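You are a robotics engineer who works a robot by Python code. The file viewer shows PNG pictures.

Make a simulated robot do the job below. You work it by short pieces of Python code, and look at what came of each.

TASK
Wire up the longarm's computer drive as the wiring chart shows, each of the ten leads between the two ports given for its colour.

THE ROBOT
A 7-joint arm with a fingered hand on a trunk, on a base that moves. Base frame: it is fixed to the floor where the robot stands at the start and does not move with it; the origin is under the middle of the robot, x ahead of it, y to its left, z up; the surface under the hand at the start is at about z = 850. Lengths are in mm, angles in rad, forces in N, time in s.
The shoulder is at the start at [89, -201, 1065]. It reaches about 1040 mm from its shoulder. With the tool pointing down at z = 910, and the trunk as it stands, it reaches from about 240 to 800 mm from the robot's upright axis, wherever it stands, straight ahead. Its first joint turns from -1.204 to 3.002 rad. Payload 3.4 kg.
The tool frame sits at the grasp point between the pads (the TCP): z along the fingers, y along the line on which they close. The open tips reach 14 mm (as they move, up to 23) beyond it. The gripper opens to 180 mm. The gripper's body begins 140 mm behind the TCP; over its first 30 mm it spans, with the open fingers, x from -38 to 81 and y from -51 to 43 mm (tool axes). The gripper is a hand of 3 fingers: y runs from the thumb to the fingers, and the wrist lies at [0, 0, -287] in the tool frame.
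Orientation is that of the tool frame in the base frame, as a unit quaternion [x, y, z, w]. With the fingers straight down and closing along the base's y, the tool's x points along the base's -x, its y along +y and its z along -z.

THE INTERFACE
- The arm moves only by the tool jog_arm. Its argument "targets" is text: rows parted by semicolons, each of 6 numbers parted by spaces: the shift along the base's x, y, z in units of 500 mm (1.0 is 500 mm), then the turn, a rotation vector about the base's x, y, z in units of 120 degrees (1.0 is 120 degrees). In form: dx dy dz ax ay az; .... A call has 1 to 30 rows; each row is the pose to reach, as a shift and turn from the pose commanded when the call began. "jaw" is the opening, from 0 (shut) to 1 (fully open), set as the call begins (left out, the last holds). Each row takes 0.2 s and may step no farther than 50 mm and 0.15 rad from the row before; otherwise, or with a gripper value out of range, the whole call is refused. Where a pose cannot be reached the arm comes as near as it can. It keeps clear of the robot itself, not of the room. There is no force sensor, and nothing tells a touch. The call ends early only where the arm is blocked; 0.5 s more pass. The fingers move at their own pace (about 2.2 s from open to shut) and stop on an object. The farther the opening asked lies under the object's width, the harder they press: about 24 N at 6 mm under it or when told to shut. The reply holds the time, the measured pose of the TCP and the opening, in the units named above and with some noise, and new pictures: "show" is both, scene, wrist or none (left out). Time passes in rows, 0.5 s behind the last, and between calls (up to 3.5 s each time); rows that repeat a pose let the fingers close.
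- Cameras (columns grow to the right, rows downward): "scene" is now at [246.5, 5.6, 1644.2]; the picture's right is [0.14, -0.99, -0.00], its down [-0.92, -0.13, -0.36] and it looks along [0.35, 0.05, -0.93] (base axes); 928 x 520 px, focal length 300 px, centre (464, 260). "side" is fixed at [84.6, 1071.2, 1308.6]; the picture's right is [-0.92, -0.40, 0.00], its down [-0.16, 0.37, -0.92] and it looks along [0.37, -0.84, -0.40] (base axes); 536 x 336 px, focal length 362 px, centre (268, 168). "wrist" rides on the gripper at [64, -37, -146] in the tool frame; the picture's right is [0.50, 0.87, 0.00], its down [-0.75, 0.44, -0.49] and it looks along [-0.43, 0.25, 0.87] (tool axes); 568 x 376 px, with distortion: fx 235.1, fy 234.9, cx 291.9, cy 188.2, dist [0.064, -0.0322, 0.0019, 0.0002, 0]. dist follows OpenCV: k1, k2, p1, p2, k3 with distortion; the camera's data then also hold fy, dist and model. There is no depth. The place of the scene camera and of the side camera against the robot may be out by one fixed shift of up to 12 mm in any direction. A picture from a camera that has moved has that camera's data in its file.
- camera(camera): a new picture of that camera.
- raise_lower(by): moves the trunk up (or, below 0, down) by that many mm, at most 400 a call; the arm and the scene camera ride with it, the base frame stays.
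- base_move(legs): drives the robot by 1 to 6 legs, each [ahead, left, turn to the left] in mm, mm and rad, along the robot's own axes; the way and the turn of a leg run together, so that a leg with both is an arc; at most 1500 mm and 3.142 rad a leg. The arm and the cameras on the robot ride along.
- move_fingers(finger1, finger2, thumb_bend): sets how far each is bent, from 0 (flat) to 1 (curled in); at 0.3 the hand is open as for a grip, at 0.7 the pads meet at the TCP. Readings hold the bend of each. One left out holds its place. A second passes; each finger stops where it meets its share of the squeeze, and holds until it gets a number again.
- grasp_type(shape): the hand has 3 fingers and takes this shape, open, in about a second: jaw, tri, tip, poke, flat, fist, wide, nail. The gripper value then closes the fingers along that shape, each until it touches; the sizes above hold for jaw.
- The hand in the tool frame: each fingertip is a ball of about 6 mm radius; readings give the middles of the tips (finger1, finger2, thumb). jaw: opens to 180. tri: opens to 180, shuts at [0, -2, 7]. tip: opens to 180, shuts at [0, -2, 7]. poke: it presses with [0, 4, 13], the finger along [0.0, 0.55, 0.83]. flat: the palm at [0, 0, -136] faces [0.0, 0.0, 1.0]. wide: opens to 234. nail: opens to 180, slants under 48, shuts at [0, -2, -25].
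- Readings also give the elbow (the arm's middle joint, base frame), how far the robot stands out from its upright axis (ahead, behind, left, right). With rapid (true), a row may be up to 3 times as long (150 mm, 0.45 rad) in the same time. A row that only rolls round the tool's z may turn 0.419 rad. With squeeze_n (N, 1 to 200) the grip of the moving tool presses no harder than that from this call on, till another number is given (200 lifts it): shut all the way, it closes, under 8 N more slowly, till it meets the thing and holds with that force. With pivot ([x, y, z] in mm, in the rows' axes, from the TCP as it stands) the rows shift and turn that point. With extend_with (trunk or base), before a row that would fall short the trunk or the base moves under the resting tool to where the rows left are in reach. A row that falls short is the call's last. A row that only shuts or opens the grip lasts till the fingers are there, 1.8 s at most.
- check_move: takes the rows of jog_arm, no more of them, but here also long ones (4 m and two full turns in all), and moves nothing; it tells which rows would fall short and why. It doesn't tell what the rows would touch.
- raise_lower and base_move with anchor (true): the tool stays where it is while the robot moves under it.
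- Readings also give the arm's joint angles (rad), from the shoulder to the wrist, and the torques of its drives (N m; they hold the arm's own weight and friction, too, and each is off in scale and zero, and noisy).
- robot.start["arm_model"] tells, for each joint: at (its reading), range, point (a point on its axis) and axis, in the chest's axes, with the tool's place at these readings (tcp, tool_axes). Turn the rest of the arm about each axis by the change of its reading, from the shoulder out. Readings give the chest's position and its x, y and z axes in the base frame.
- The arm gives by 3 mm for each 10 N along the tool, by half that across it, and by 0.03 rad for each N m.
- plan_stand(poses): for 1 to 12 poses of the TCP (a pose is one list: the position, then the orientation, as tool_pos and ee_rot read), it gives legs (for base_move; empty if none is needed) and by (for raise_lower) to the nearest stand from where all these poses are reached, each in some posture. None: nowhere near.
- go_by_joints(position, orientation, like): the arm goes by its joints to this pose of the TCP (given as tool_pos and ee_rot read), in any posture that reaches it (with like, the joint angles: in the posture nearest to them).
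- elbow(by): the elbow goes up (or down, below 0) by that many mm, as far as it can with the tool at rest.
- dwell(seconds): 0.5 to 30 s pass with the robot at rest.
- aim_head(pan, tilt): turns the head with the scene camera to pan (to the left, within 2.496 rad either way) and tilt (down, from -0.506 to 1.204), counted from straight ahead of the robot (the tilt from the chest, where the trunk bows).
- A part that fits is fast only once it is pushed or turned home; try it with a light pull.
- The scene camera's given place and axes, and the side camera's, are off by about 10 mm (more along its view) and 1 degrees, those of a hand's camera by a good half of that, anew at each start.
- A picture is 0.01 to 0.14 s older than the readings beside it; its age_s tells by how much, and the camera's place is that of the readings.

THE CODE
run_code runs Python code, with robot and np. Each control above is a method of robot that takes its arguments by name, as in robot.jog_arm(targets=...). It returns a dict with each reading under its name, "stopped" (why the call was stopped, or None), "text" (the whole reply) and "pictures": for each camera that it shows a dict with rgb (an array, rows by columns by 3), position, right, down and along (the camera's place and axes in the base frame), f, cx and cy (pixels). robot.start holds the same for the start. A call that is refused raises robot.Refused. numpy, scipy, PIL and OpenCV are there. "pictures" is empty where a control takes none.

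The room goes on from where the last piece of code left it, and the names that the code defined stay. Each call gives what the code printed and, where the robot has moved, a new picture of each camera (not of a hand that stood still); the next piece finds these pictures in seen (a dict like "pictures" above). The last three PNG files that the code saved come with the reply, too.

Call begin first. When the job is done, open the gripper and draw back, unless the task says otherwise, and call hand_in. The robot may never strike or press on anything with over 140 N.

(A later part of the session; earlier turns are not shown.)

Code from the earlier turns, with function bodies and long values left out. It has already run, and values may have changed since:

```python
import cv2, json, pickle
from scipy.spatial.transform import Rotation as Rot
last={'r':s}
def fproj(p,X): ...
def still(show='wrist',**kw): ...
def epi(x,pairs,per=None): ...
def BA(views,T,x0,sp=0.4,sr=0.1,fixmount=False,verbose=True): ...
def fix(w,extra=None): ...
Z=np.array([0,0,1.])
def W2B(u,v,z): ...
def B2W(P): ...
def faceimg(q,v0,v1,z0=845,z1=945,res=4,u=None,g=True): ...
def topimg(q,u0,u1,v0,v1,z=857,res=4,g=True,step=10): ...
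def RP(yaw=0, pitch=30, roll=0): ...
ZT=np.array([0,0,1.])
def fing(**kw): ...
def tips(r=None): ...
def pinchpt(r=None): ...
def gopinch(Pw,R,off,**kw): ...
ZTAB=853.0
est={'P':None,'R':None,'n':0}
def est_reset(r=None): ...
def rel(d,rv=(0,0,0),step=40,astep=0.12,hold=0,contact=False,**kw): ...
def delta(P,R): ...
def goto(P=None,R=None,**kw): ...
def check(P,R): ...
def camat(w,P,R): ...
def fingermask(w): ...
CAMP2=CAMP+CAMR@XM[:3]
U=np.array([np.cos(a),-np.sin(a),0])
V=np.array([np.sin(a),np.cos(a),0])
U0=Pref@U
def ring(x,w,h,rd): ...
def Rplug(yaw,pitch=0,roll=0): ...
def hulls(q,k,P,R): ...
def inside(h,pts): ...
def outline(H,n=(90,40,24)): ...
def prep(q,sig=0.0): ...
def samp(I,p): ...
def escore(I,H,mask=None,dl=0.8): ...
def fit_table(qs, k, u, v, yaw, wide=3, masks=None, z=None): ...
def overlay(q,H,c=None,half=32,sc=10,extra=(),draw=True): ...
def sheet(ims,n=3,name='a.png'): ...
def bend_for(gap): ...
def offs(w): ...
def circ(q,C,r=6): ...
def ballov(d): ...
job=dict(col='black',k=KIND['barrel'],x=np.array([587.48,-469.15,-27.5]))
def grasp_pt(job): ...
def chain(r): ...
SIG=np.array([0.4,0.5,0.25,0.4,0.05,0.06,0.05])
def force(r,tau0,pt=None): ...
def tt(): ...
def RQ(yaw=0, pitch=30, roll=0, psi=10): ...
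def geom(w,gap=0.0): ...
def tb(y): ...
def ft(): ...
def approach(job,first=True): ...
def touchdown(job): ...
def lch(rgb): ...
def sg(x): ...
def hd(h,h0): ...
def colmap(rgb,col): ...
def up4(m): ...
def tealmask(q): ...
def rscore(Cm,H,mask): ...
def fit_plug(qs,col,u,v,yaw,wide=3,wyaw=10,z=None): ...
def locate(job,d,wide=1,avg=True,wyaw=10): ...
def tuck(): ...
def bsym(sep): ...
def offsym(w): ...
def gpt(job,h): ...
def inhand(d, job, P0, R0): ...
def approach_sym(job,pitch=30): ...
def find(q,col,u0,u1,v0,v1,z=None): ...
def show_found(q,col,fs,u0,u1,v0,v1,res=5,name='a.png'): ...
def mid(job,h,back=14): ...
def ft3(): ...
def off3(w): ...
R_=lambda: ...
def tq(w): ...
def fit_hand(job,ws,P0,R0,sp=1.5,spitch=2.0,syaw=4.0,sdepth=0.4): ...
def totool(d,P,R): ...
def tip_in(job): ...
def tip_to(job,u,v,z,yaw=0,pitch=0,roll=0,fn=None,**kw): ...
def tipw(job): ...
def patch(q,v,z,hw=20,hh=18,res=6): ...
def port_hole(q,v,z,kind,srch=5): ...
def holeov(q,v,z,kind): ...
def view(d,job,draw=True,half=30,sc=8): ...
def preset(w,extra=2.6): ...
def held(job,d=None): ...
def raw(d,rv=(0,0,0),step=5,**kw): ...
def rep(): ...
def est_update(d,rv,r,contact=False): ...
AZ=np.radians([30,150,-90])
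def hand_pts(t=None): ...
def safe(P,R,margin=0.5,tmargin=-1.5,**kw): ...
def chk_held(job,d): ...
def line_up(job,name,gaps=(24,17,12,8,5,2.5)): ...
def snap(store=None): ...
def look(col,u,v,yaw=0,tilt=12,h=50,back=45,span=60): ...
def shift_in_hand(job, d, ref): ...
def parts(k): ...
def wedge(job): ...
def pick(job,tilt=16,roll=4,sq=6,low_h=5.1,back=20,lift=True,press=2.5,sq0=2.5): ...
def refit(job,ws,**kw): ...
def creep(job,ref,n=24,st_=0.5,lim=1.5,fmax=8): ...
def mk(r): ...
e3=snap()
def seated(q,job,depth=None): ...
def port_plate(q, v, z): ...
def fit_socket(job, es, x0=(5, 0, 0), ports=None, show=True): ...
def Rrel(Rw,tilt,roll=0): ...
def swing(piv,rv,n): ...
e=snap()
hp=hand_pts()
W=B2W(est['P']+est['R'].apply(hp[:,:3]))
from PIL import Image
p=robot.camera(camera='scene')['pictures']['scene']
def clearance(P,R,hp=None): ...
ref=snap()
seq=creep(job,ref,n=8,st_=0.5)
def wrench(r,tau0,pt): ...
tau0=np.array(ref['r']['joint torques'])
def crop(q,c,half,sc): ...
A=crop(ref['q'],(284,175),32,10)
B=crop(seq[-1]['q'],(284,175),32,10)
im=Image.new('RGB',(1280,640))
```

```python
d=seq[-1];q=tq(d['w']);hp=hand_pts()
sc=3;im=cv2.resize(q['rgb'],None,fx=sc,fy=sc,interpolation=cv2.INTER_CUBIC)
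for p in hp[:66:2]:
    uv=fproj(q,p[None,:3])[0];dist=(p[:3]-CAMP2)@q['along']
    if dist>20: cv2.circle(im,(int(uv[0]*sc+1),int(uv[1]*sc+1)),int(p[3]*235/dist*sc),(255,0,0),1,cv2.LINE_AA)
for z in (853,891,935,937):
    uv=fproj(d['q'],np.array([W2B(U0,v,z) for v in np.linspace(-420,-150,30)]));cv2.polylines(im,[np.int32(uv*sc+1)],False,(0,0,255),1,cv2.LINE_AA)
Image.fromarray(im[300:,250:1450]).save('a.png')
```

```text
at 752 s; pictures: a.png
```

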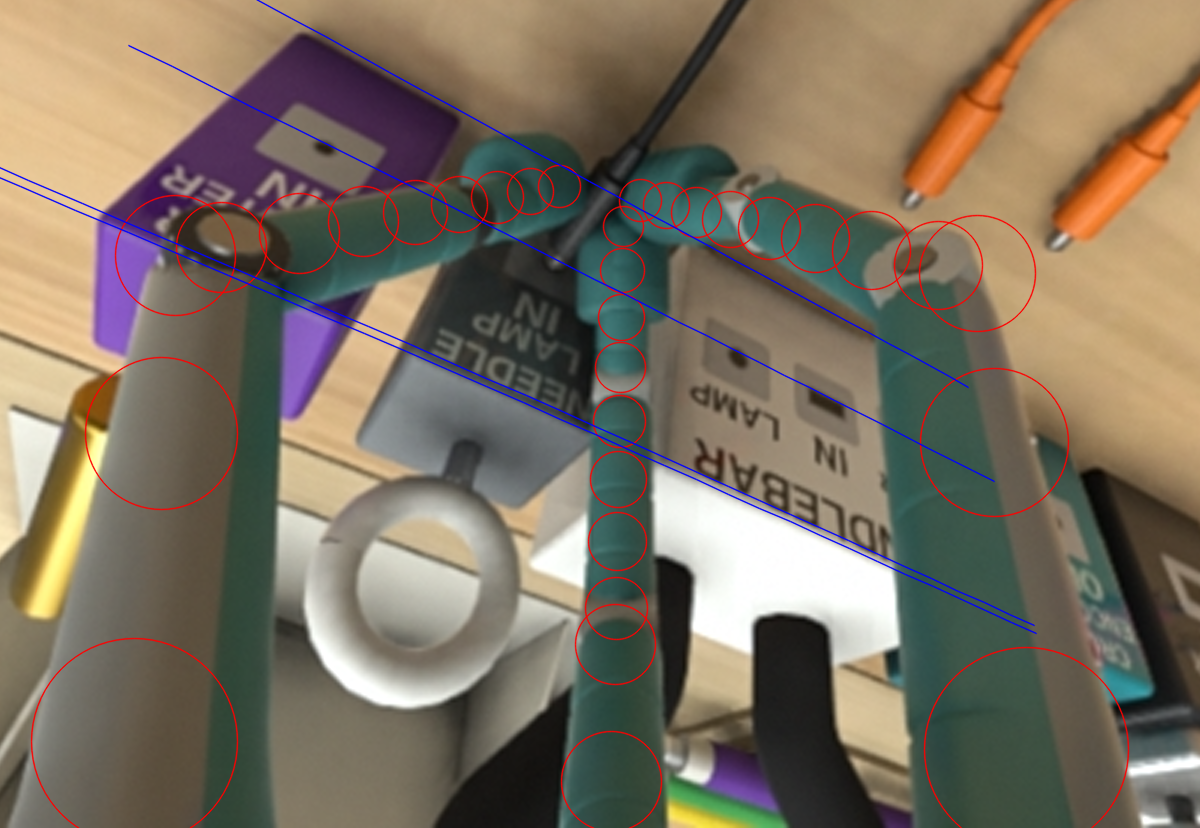

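```python
d0=seq[-1];piv=W2B(U0,*job['port']);seq2=[]
for i in range(2):
    Rs=Rot.from_rotvec(-V*np.radians(2));P=piv+Rs.apply(est['P']-piv)
    goto(P,Rs*est['R'],contact=True);e=snap();seq2.append(e)
    print(shift_in_hand(job,e,ref),ft3(),force(e['r'],tau0),np.round(np.array(e['r']['joint torques'])-tau0,2),clearance(est['P'],est['R']))
    fit_socket(job,[e],x0=(1,3,0),show=False)
ims=[np.array(crop(x['q'],(284,175),32,7)) for x in [ref,d0]+seq2];sheet(ims,2)
```

```text
[-0.49 -1.73  0.97] [[6.1, 1.8, 7.3], [-3.7, 1.1, 5.7], [0.5, -18.6, 6.7]] [-3.78 -0.19  1.51] [-0.37 -0.16  0.12 -0.75 -0.53  0.64  0.02] (3.819611715368204, 29.996396692843177)
ports [[-311.9, 892.9]] depth 1.2 of 9.0, pitch 3.5, yaw -0.1, score 3.55
[-0.47 -1.44  0.97] [[5.1, 1.8, 6.3], [-3.3, 1.4, 5.1], [0.5, -18.6, 6.7]] [-4.42 -0.06  0.96] [-0.24  0.59  0.5  -0.19 -0.75  0.73 -0.08] (5.566673939004021, 30.23046536812035)
ports [[-311.9, 892.4]] depth 1.7 of 9.0, pitch 5.9, yaw -0.8, score 3.60
at 754 s; pictures: scene, wrist, side, a.png
```

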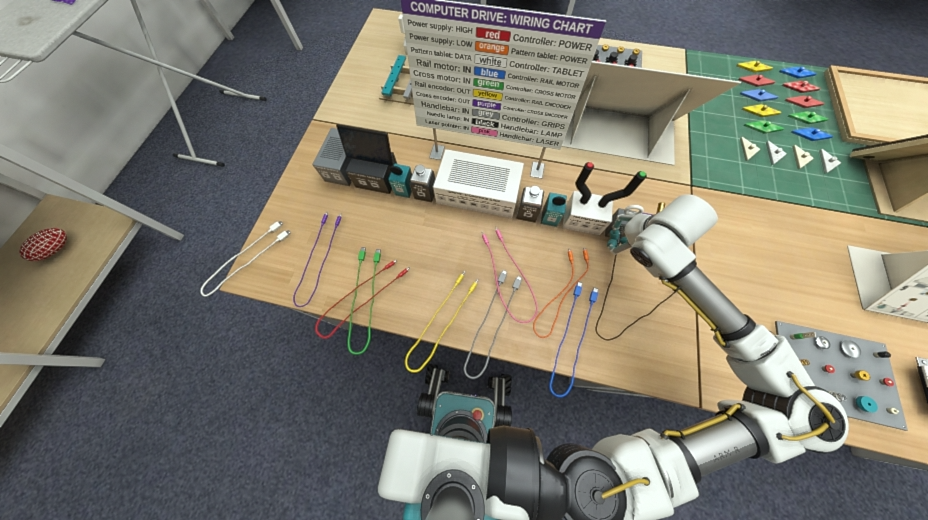

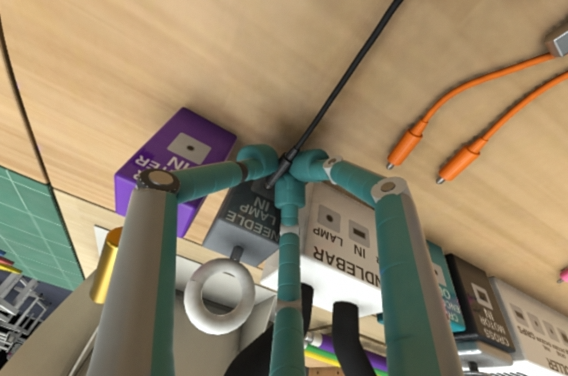

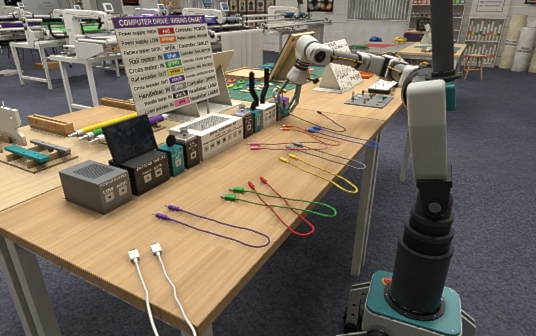

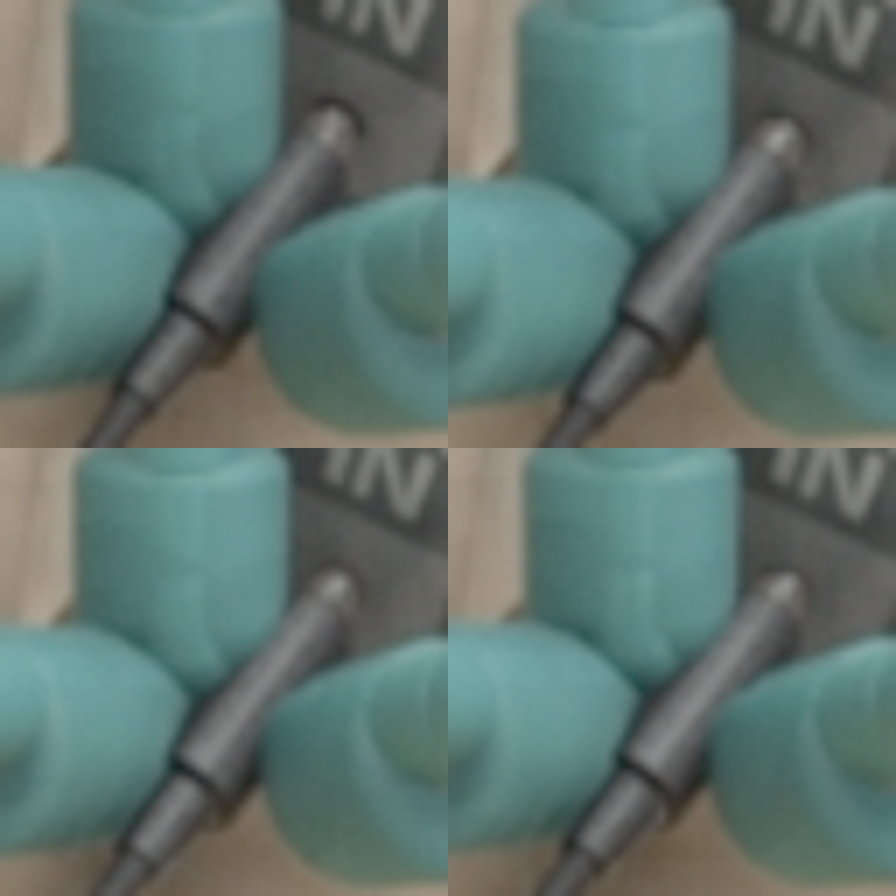

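```python
seq3=[]
for i in range(3):
    piv=est['P']+est['R'].apply(np.mean(ft3(),0)*[1,0,1]+[0,-7.5,0])
    Rs=Rot.from_rotvec(-V*np.radians(2));P=piv+Rs.apply(est['P']-piv)+[0,0,0.7]
    goto(P,Rs*est['R'],contact=True);e=snap();seq3.append(e)
    print(shift_in_hand(job,e,ref),ft3(),force(e['r'],tau0),clearance(est['P'],est['R']))
    fit_socket(job,[e],x0=(2,5,0),show=False)
    if ft3()[2][1]>-14.5: break
ims=[np.array(crop(x['q'],(284,175),32,7)) for x in seq2[-1:]+seq3];sheet(ims,2)
```

```text
[ 0.25 -0.47  0.93] [[4.2, 3.0, 7.2], [-3.8, 1.4, 6.2], [0.2, -16.9, 7.0]] [-1.59 -0.2   1.38] (7.158175196518924, 30.280287452802668)
ports [[-311.5, 892.4]] depth 1.9 of 9.0, pitch 5.9, yaw -1.9, score 3.63
[ 0.42 -0.46  0.92] [[4.2, 3.0, 7.2], [-3.8, 1.4, 6.2], [0.2, -16.9, 7.0]] [-2.01 -0.21  1.33] (8.997885414132883, 30.849914444446767)
ports [[-311.2, 893.0]] depth 2.1 of 9.0, pitch 6.0, yaw -1.5, score 3.74
[ 0.45 -0.22  0.87] [[4.2, 3.0, 7.2], [-4.2, 1.8, 5.8], [0.1, -16.8, 7.1]] [-2.64  0.07  1.95] (10.676048425426346, 31.421848145651666)
ports [[-310.8, 892.4]] depth 2.0 of 9.0, pitch 5.1, yaw -1.3, score 3.32
at 757 s; pictures: scene, wrist, side, a.png
```

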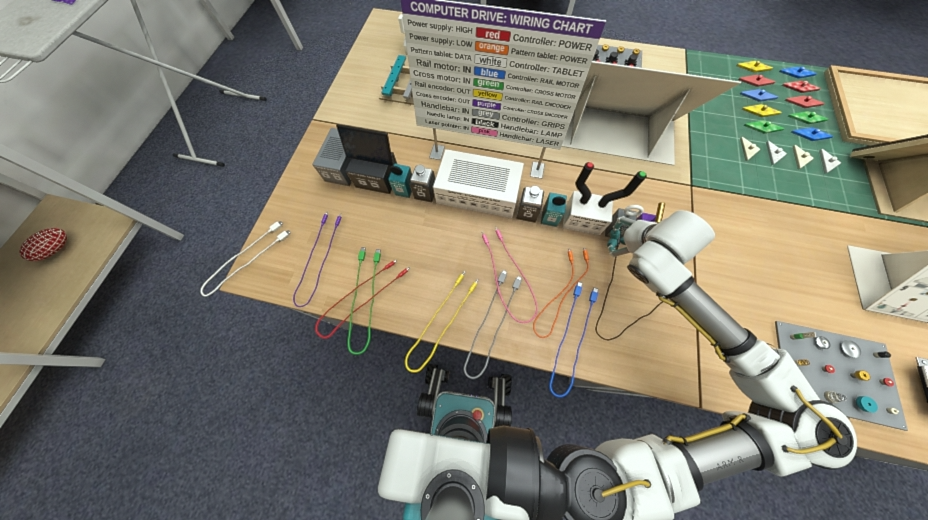

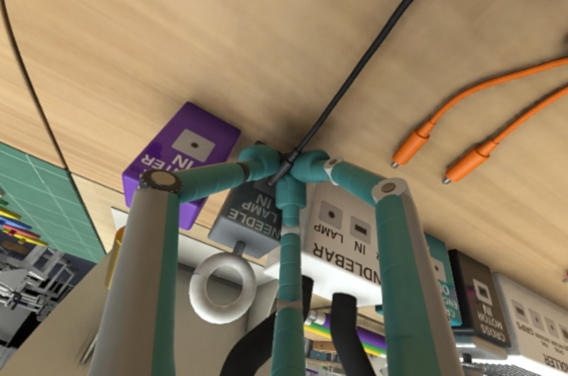

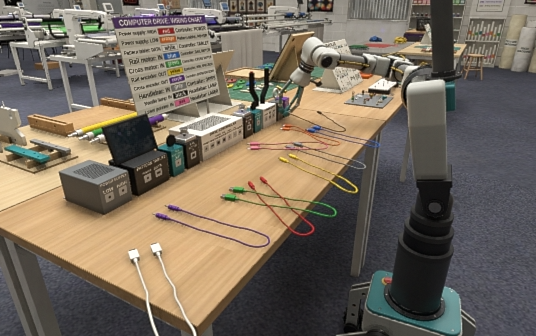

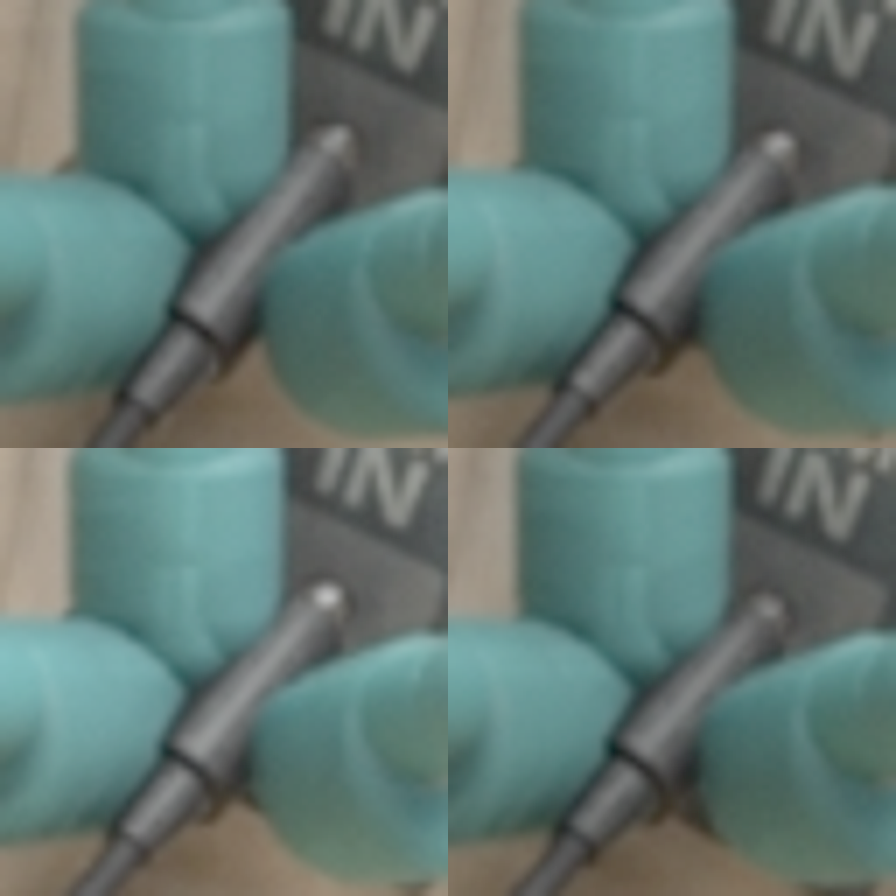

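```python
r0=seq3[-1];tau1=np.array(r0['r']['joint torques']);seq4=[];dep=2
for i in range(10):
    rel(U*0.6+Z*(0.4 if i<5 else 0),contact=True);e=snap();seq4.append(e);f=force(e['r'],tau1)
    print(i,shift_in_hand(job,e,r0),ft3(),f,round(clearance(est['P'],est['R'])[0],1))
    x,_=fit_socket(job,[e],x0=(dep,3,0),show=False);dep=x[0]
    if ft3()[2][1]>-14.5 or abs(f[0])>8: break
ims=[np.array(crop(x['q'],(284,175),32,5)) for x in [r0]+seq4];sheet(ims,4)
```

```text
0 [ 0.35 -0.37  0.99] [[4.2, 3.0, 7.2], [-4.2, 1.8, 5.8], [0.1, -16.8, 7.1]] [-0.44  0.3  -0.3 ] 10.2
ports [[-310.8, 892.6]] depth 2.0 of 9.0, pitch 4.5, yaw -1.3, score 3.38
1 [ 0.87 -1.02  0.95] [[4.2, 3.0, 7.2], [-4.2, 1.8, 5.8], [0.1, -16.8, 7.1]] [-0.37  0.29 -0.12] 9.6
ports [[-312.9, 892.3]] depth 3.9 of 9.0, pitch 0.8, yaw -1.5, score 3.47
2 [0.09 6.83 0.46] [[5.2, 2.2, 7.7], [-5.2, 2.2, 8.2], [-0.6, -9.4, 6.2]] [ 4.07 -0.02  0.05] 8.4
ports [[-308.6, 892.2]] depth -2.4 of 9.0, pitch 12.8, yaw 4.0, score 3.67
at 760 s; pictures: scene, wrist, side, a.png
```

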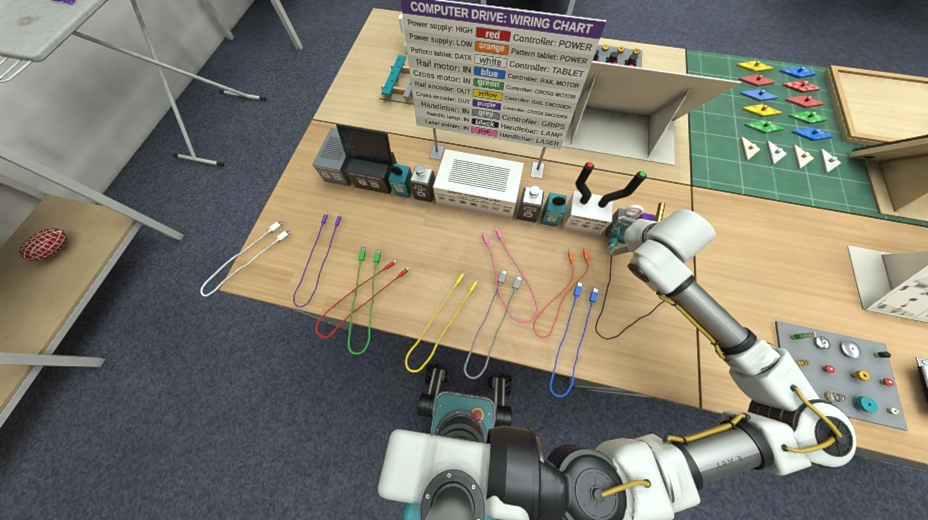

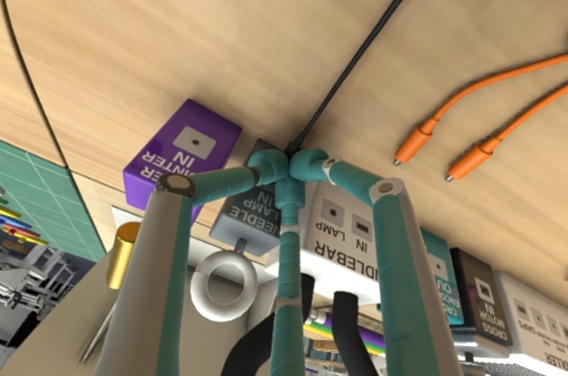

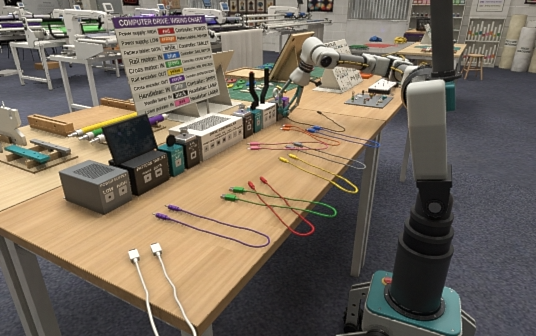

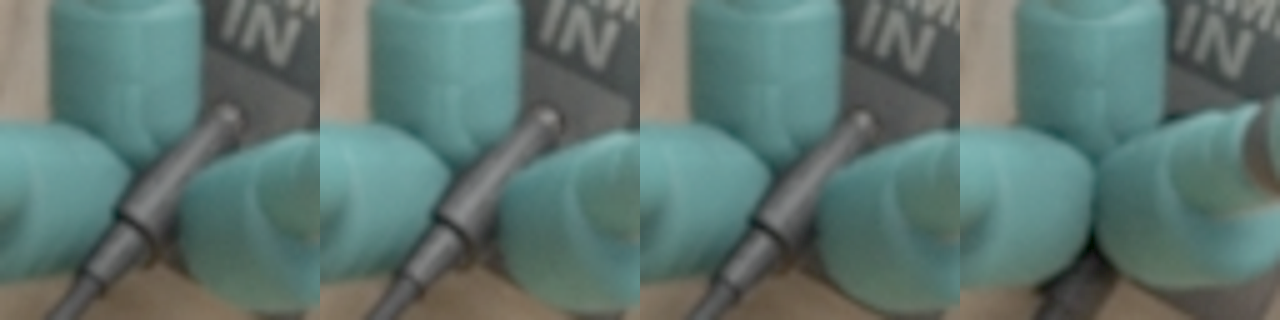

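```python
rel(-U*6+Z*12,contact=True)
still('none',squeeze_n=200)
fing(finger1=0.64,finger2=0.66,thumb_bend=0.58);e1=snap()
print(ft3(),clearance(est['P'],est['R']))
rel(-U*10+V*25+Z*10);e2=snap()
x,PR=fit_socket(job,[e1,e2],x0=(2,20,0))
```

```text
[[17.1, 9.9, 7.1], [-12.7, 7.9, 6.9], [-0.4, -35.3, 6.7]] (10.177051969928463, 39.24076200737102)
ports [[-310.6, 892.7], [-311.0, 892.0]] depth -0.1 of 9.0, pitch 29.3, yaw -2.9, score 4.25
at 764 s; pictures: scene, wrist, side, a.png
```

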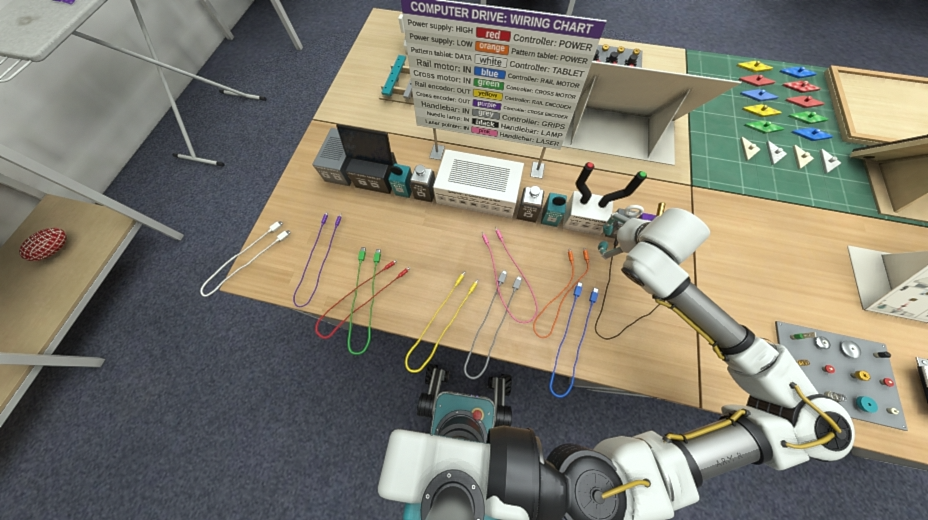

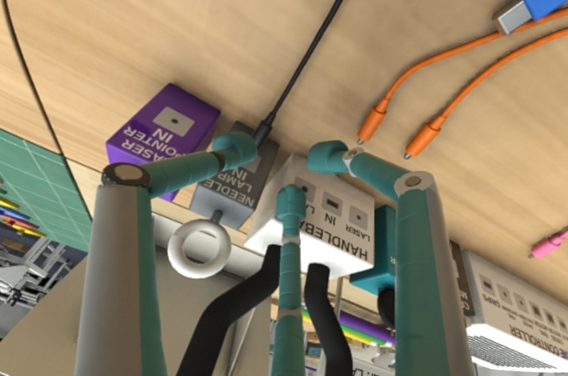

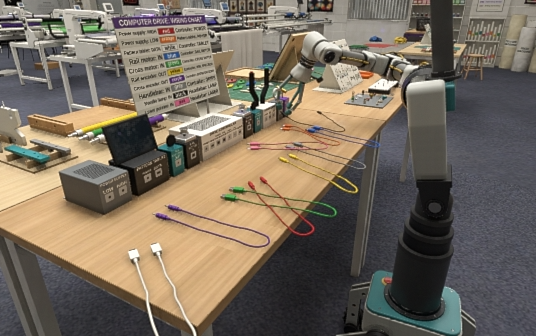

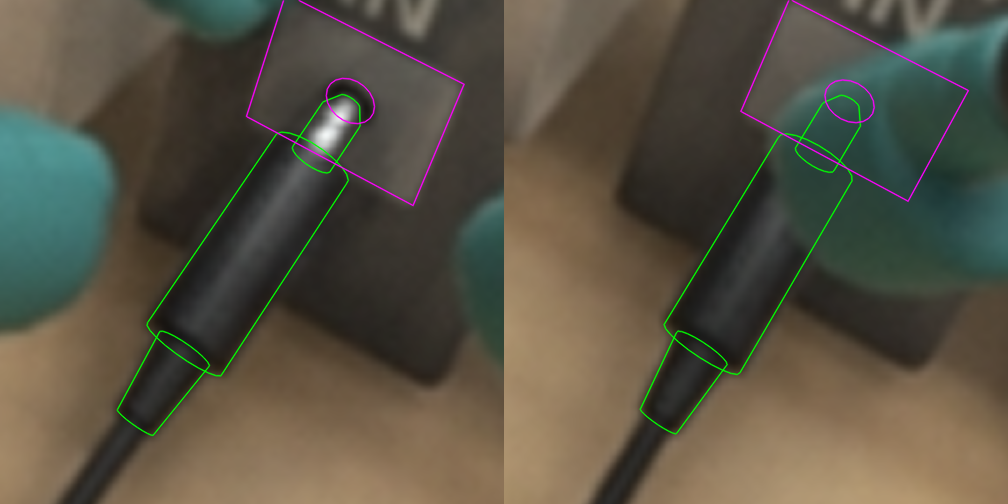

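```python
def hand_pts(t=None):
    t=np.array(last['r']['fingertips'] if t is None else t);out=[]
    for i in range(3):
        e=np.array([np.cos(AZ[i]),np.sin(AZ[i]),0]);rr_=t[i]@e
        base=np.array([33.,-137]);tip=np.array([rr_,t[i][2]]);L1,L2=72.,92.
        D=min(np.linalg.norm(tip-base),L1+L2-.1);u_=(tip-base)/np.linalg.norm(tip-base);a_=(L1*L1-L2*L2+D*D)/(2*D);h_=np.sqrt(max(L1*L1-a_*a_,0))
        kn=base+u_*a_+np.array([u_[1],-u_[0]])*h_
        K=e*kn[0]+ZT*kn[1];B=e*33-ZT*137
        dl=(K-t[i])/np.linalg.norm(K-t[i]);nn=e-dl*(e@dl);nn/=np.linalg.norm(nn)
        for s_ in np.linspace(0,1,16): out.append(np.r_[t[i]+(K-t[i])*s_+nn*np.interp(s_,[0,.4,.75,1],[0,4.5,4.5,1]),5.3+1.2*s_])
        for s_ in np.linspace(0,1,6): out.append(np.r_[K+(B-K)*s_,8])
    for z_ in(-150,-185,-230,-287): out.append([0,0,z_,52 if z_>-200 else 75])
    out.append([70,-40,-160,28])
    return np.array(out)
FOFF=np.array([0,4.6,7.])   # middle of the fork's two balls when they touch the relief
def RF(yaw=0,lean=8): return RQ(yaw,lean,0,90)
print(np.round(B2W(RF().apply([0,1,0])),2),np.round(B2W(RF().apply([0,0,1])),2),np.round(B2W(RF().apply([1,0,0])),2))
safe(est['P']-U*25+Z*15,est['R'])
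gopinch(W2B(U0-60,-311,915),RF(),FOFF)
fing(finger1=0.655,finger2=0.655,thumb_bend=0.52);e1=snap();print(ft3(),clearance(est['P'],est['R']))
gopinch(W2B(U0-45,-311,895),RF(),FOFF);e2=snap()
x,PR=fit_socket(job,[e1,e2],x0=(0,29,0));print(last['r']['joint angles'])
```

```text
[0.99 0.   0.14] [ 0.14 -0.   -0.99] [-0.  1. -0.]
[[14.2, 9.1, 6.5], [-15.0, 9.5, 7.2], [0.3, -46.3, 6.5]] (43.06695119044916, 50.143772541352405)
ports [[-314.0, 890.6], [-313.8, 891.7]] depth -0.3 of 9.0, pitch 33.7, yaw 0.0, score 4.62
[1.71, 1.164, -1.232, 1.979, 1.546, -1.756, 0.888]
at 770 s; pictures: scene, wrist, side, a.png
```

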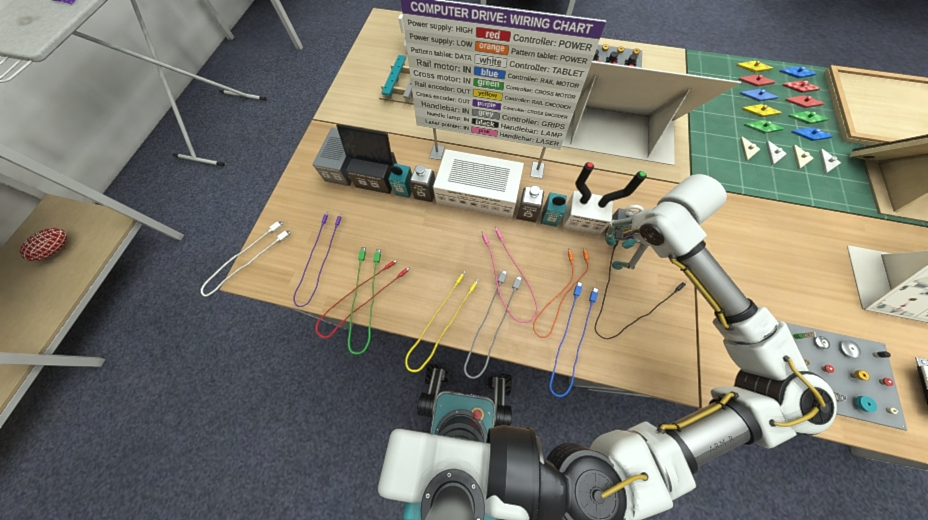

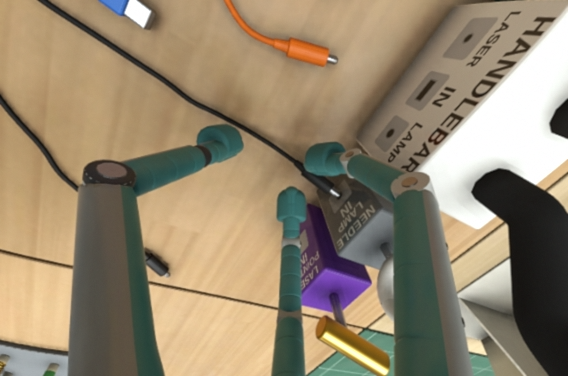

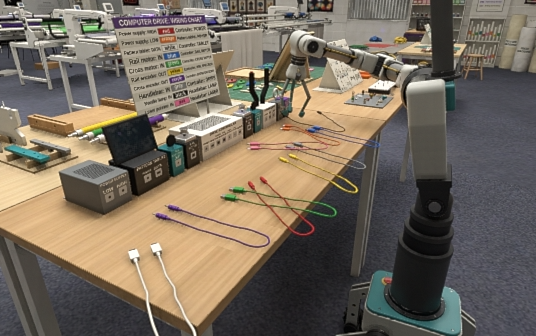

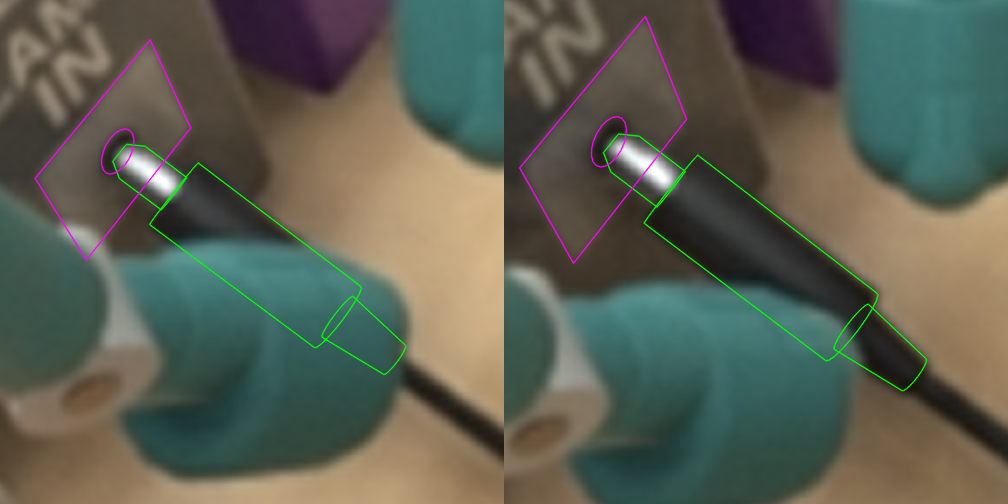

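```python
def ballsov(d,r=5.2):
    q=tq(d['w']);out=[]
    for t in np.array(d['r']['fingertips']):
        c=fproj(q,t[None])[0];rad=r*235/((t-CAMP2)@q['along']);a=np.linspace(0,2*np.pi,24)
        out.append((c+rad*np.c_[np.cos(a),np.sin(a)],(255,255,0)))
    return out
fing(thumb_bend=0.38)
port=np.array([-312.7,891.]);pit=33.
Pf=W2B(U0,*port)+Rplug(0,pit).apply([-42.7,0,0]);print(B2W(Pf))
gopinch(Pf+Z*12,RF(0,2),FOFF,step=10);e3=snap();x3,PR=fit_socket(job,[e3],x0=(0,33,0),show=False)
print(ft3(),clearance(est['P'],est['R']))
sheet([overlay(e3['q'],hulls(e3['q'],job['k'],*PR),half=45,sc=8,extra=ballsov(e3))],1)
print('relief point by this view',B2W(PR[0]+PR[1].apply([-33.7,0,0])))
```

```text
[ 653.01 -312.7   867.74]
Traceback (most recent call last):
  File "code87", line 10, in <module>
    gopinch(Pf+Z*12,RF(0,2),FOFF,step=10);e3=snap();x3,PR=fit_socket(job,[e3],x0=(0,33,0),show=False)
    ~~~~~~~^^^^^^^^^^^^^^^^^^^^^^^^^^^^^^
  File "code20", line 6, in gopinch
    return safe(np.array(Pw)-R.apply(off),R,**kw)
  File "code53", line 45, in safe
    if c<margin or ct<tmargin: raise RuntimeError('too close: boxes %.1f table %.1f at %.1f of the way'%(c,ct,s_))
                               ^^^^^^^^^^^^^^^^^^^^^^^^^^^^^^^^^^^^^^^^^^^^^^^^^^^^^^^^^^^^^^^^^^^^^^^^^^^^^^^^^^^
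RuntimeError: too close: boxes 0.5 table 19.0 at 1.0 of the way
at 771 s; pictures: scene, wrist, side
```

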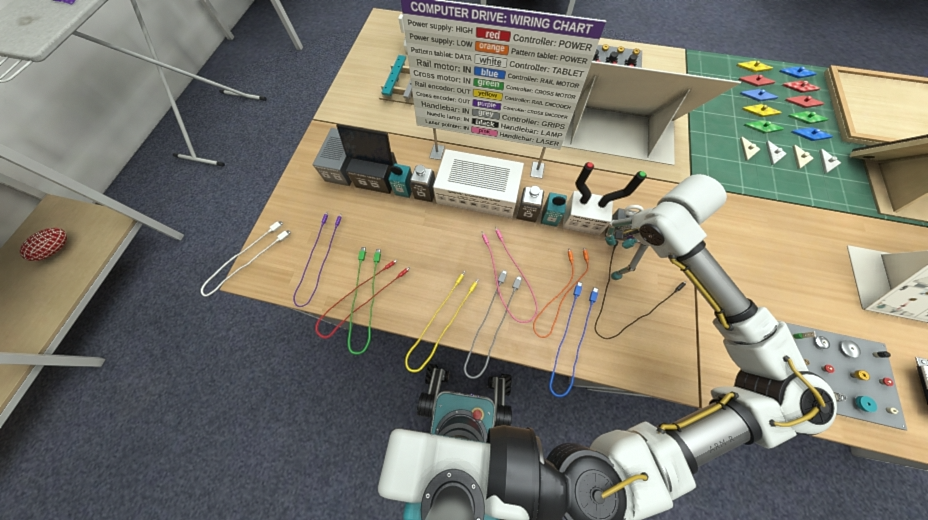

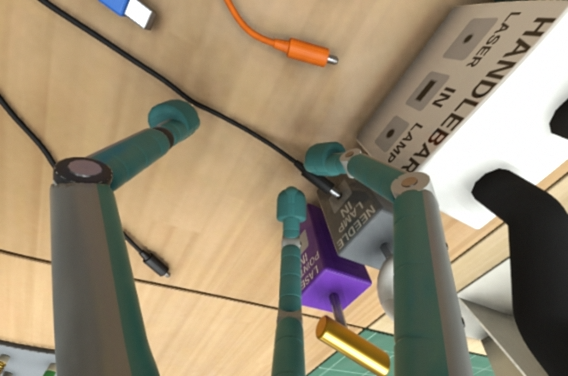

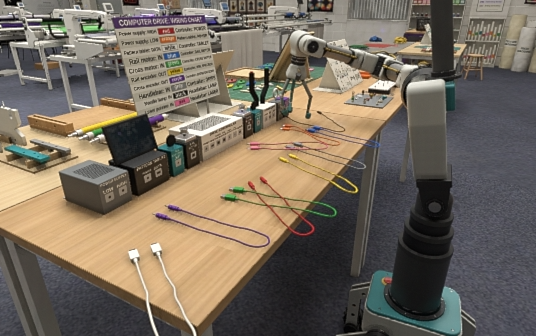

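```python
def who(P,R,hp=None):
    hp=hand_pts() if hp is None else hp
    cs=[clearance(P,R,hp[i:i+1])[0] for i in range(len(hp))];i=int(np.argmin(cs));return i,round(cs[i],1),np.round(B2W(P+R.apply(hp[i,:3]))-[U0,0,0],0),round(clearance(P,R,hp)[1],1)
for lean in (2,4,6,8):
    R=RF(0,lean);print(lean,who(Pf-R.apply(FOFF),R),who(W2B(U0-32,-312,891)-R.apply(FOFF),R))
```

```text
2 (68, -1.2, array([ -49., -313., 1104.]), 7.0) (68, 0.2, array([ -45., -312., 1128.]), 30.3)
4 (68, 7.0, array([ -57., -313., 1104.]), 4.2) (68, 7.7, array([ -53., -312., 1127.]), 27.4)
6 (35, 10.9, array([ -17., -365.,  937.]), 1.3) (31, 10.4, array([ -16., -355.,  938.]), 24.5)
8 (35, 13.3, array([ -20., -365.,  938.]), -1.6) (31, 12.1, array([ -18., -355.,  939.]), 21.6)
at 771 s; pictures: none, as the robot has not moved
```

```python
gopinch(Pf+Z*12,RF(0,4),FOFF,step=10);e3=snap();x3,PR=fit_socket(job,[e3],x0=(0,33,0),show=False)
print(ft3(),clearance(est['P'],est['R']))
print('relief point by this view',B2W(PR[0]+PR[1].apply([-33.7,0,0])))
Pf=(Pf+PR[0]+PR[1].apply([-33.7,0,0]))/2
gopinch(Pf,RF(0,4),FOFF,step=4);e4=snap();x4,PR4=fit_socket(job,[e4],x0=(0,33,0),show=False)
print('relief point by this view',B2W(PR4[0]+PR4[1].apply([-33.7,0,0])),B2W(Pf))
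sheet([overlay(e['q'],hulls(e['q'],job['k'],*pr),half=45,sc=7,extra=ballsov(e)) for e,pr in((e3,PR),(e4,PR4))],2)
```

```text
ports [[-313.6, 891.6]] depth -0.8 of 9.0, pitch 32.2, yaw -0.5, score 4.83
[[14.2, 9.1, 6.5], [-15.0, 9.5, 7.2], [0.2, -78.4, 6.5]] (8.468892694181278, 15.91148438438529)
relief point by this view [ 652.   -313.3   868.37]
ports [[-313.5, 891.2]] depth -0.5 of 9.0, pitch 26.9, yaw -3.3, score 4.83
relief point by this view [ 650.36 -311.28  871.64] [ 652.5  -313.    868.06]
at 774 s; pictures: scene, wrist, side, a.png
```

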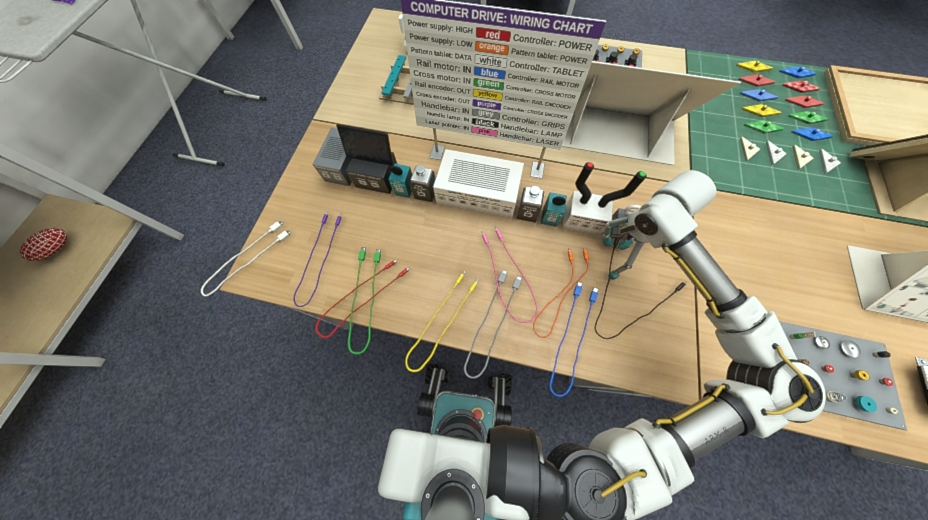

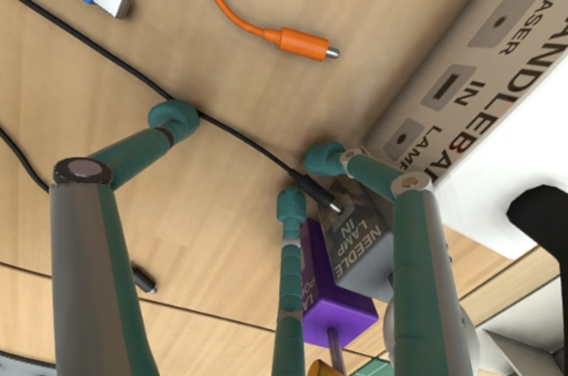

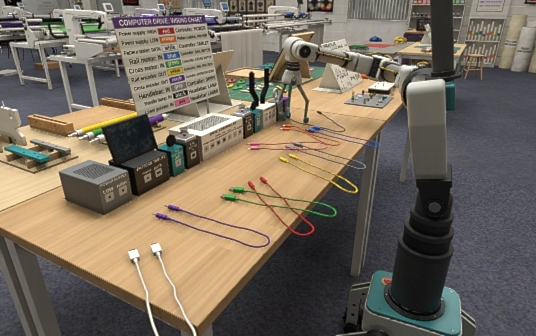

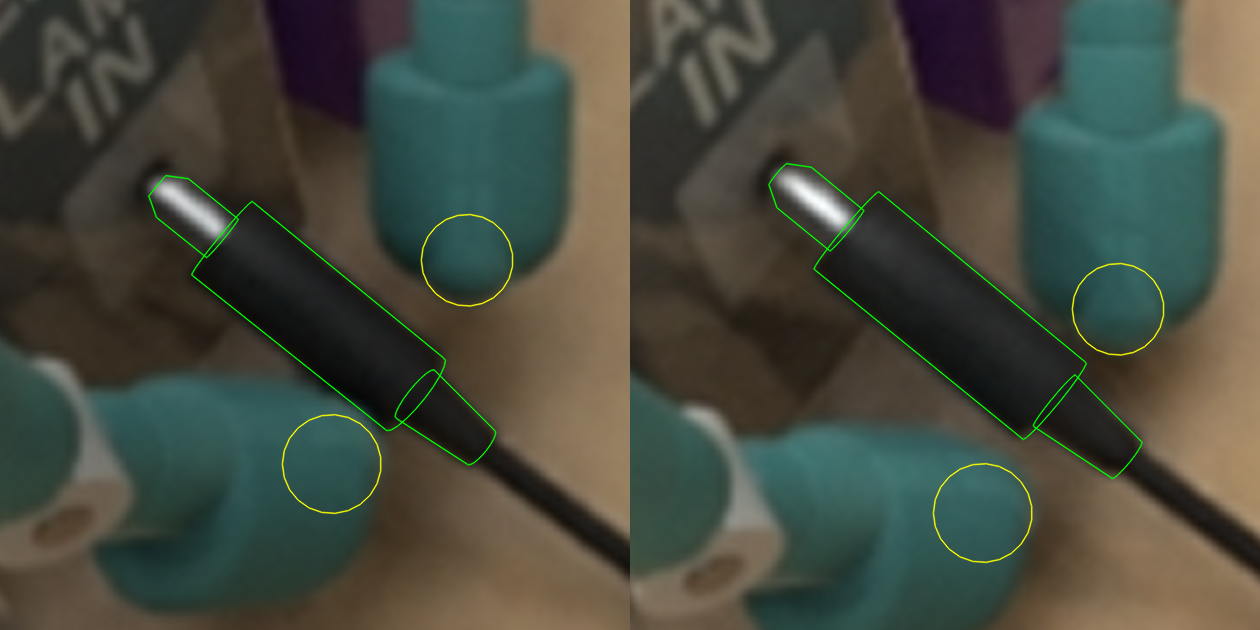

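```python
Pf=W2B(650.2,-311.8,870.3)
gopinch(Pf,RF(0,4),FOFF,step=4);e4=snap()
still('none',squeeze_n=6)
fing(finger1=0.68,finger2=0.68);e5=snap();print(ft3())
fing(finger1=0.70,finger2=0.70);e6=snap();print(ft3())
x6,PR6=fit_socket(job,[e6],x0=(0,29,-2),show=False)
sheet([overlay(e['q'],hulls(e['q'],job['k'],*PR6),half=40,sc=5,extra=ballsov(e)) for e in(e4,e5,e6)],3)
```

```text
[[10.3, 6.4, 6.7], [-10.3, 5.0, 7.5], [0.2, -78.4, 6.5]]
[[7.7, 3.6, 7.3], [-7.4, 3.8, 7.9], [0.2, -78.4, 6.5]]
ports [[-313.6, 890.7]] depth -0.8 of 9.0, pitch 23.8, yaw -2.3, score 4.70
at 777 s; pictures: scene, wrist, side, a.png
```

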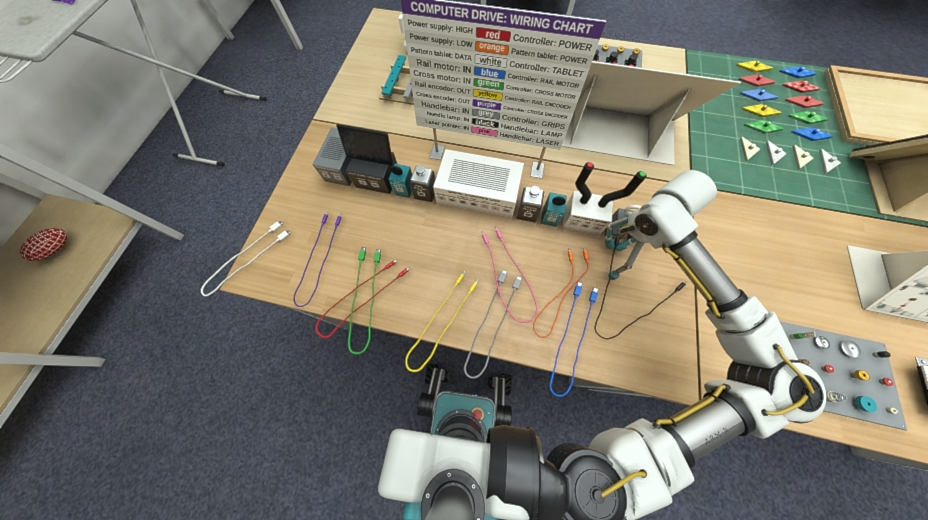

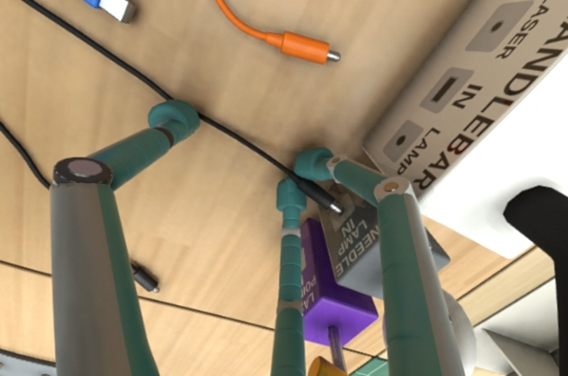

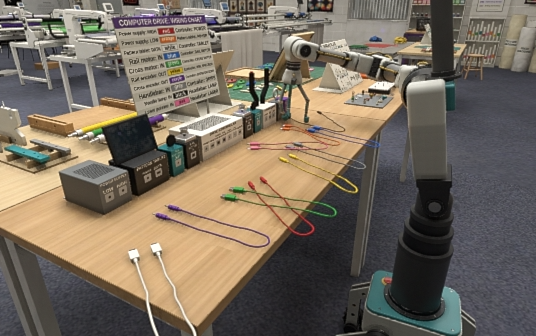

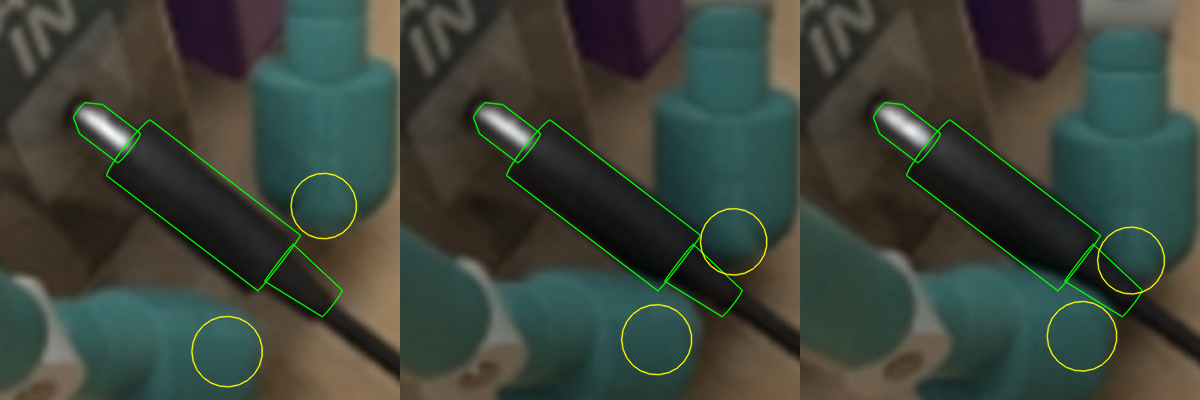

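```python
tau0=np.array(e6['r']['joint torques']);seq=[e6];prs=[PR6]
for pit,rad in ((22,42.8),(15,42.4),(8,42),(1,41.8)):
    Pf=W2B(U0,-312.7,891)+Rplug(-0.5,pit).apply([-rad,0,0])
    gopinch(Pf,RF(0,4),FOFF,step=4,contact=True);e=snap();seq.append(e)
    x,PR=fit_socket(job,[e],x0=(0,pit,-1),show=False);prs.append(PR);print(pit,ft3(),force(e['r'],tau0))
    if x[1]>pit+10: break
sheet([overlay(e['q'],hulls(e['q'],job['k'],*pr),half=40,sc=5,extra=ballsov(e)) for e,pr in zip(seq,prs)],3)
```

```text
ports [[-313.0, 891.8]] depth -0.5 of 9.0, pitch 8.1, yaw -1.5, score 4.85
22 [[5.0, 4.0, 8.0], [-4.5, 3.5, 7.5], [0.2, -78.4, 6.5]] [-0.43 -0.11 -0.75]
ports [[-313.2, 891.7]] depth 1.6 of 9.0, pitch 8.6, yaw 3.0, score 4.71
15 [[5.0, 4.0, 8.0], [-4.4, 3.5, 7.1], [0.2, -78.4, 6.5]] [-0.52 -0.08 -0.13]
ports [[-313.1, 891.9]] depth -1.9 of 9.0, pitch -16.8, yaw -6.8, score 4.81
8 [[5.2, 3.4, 7.7], [-3.9, 3.2, 7.0], [0.2, -78.4, 6.5]] [-0.25 -0.04  0.02]
ports [[-312.4, 892.0]] depth 2.3 of 9.0, pitch -5.5, yaw 3.9, score 4.77
1 [[5.2, 3.4, 7.7], [-4.4, 4.1, 7.5], [0.2, -78.4, 6.5]] [ 0.06 -0.05  0.01]
at 782 s; pictures: scene, wrist, side, a.png
```

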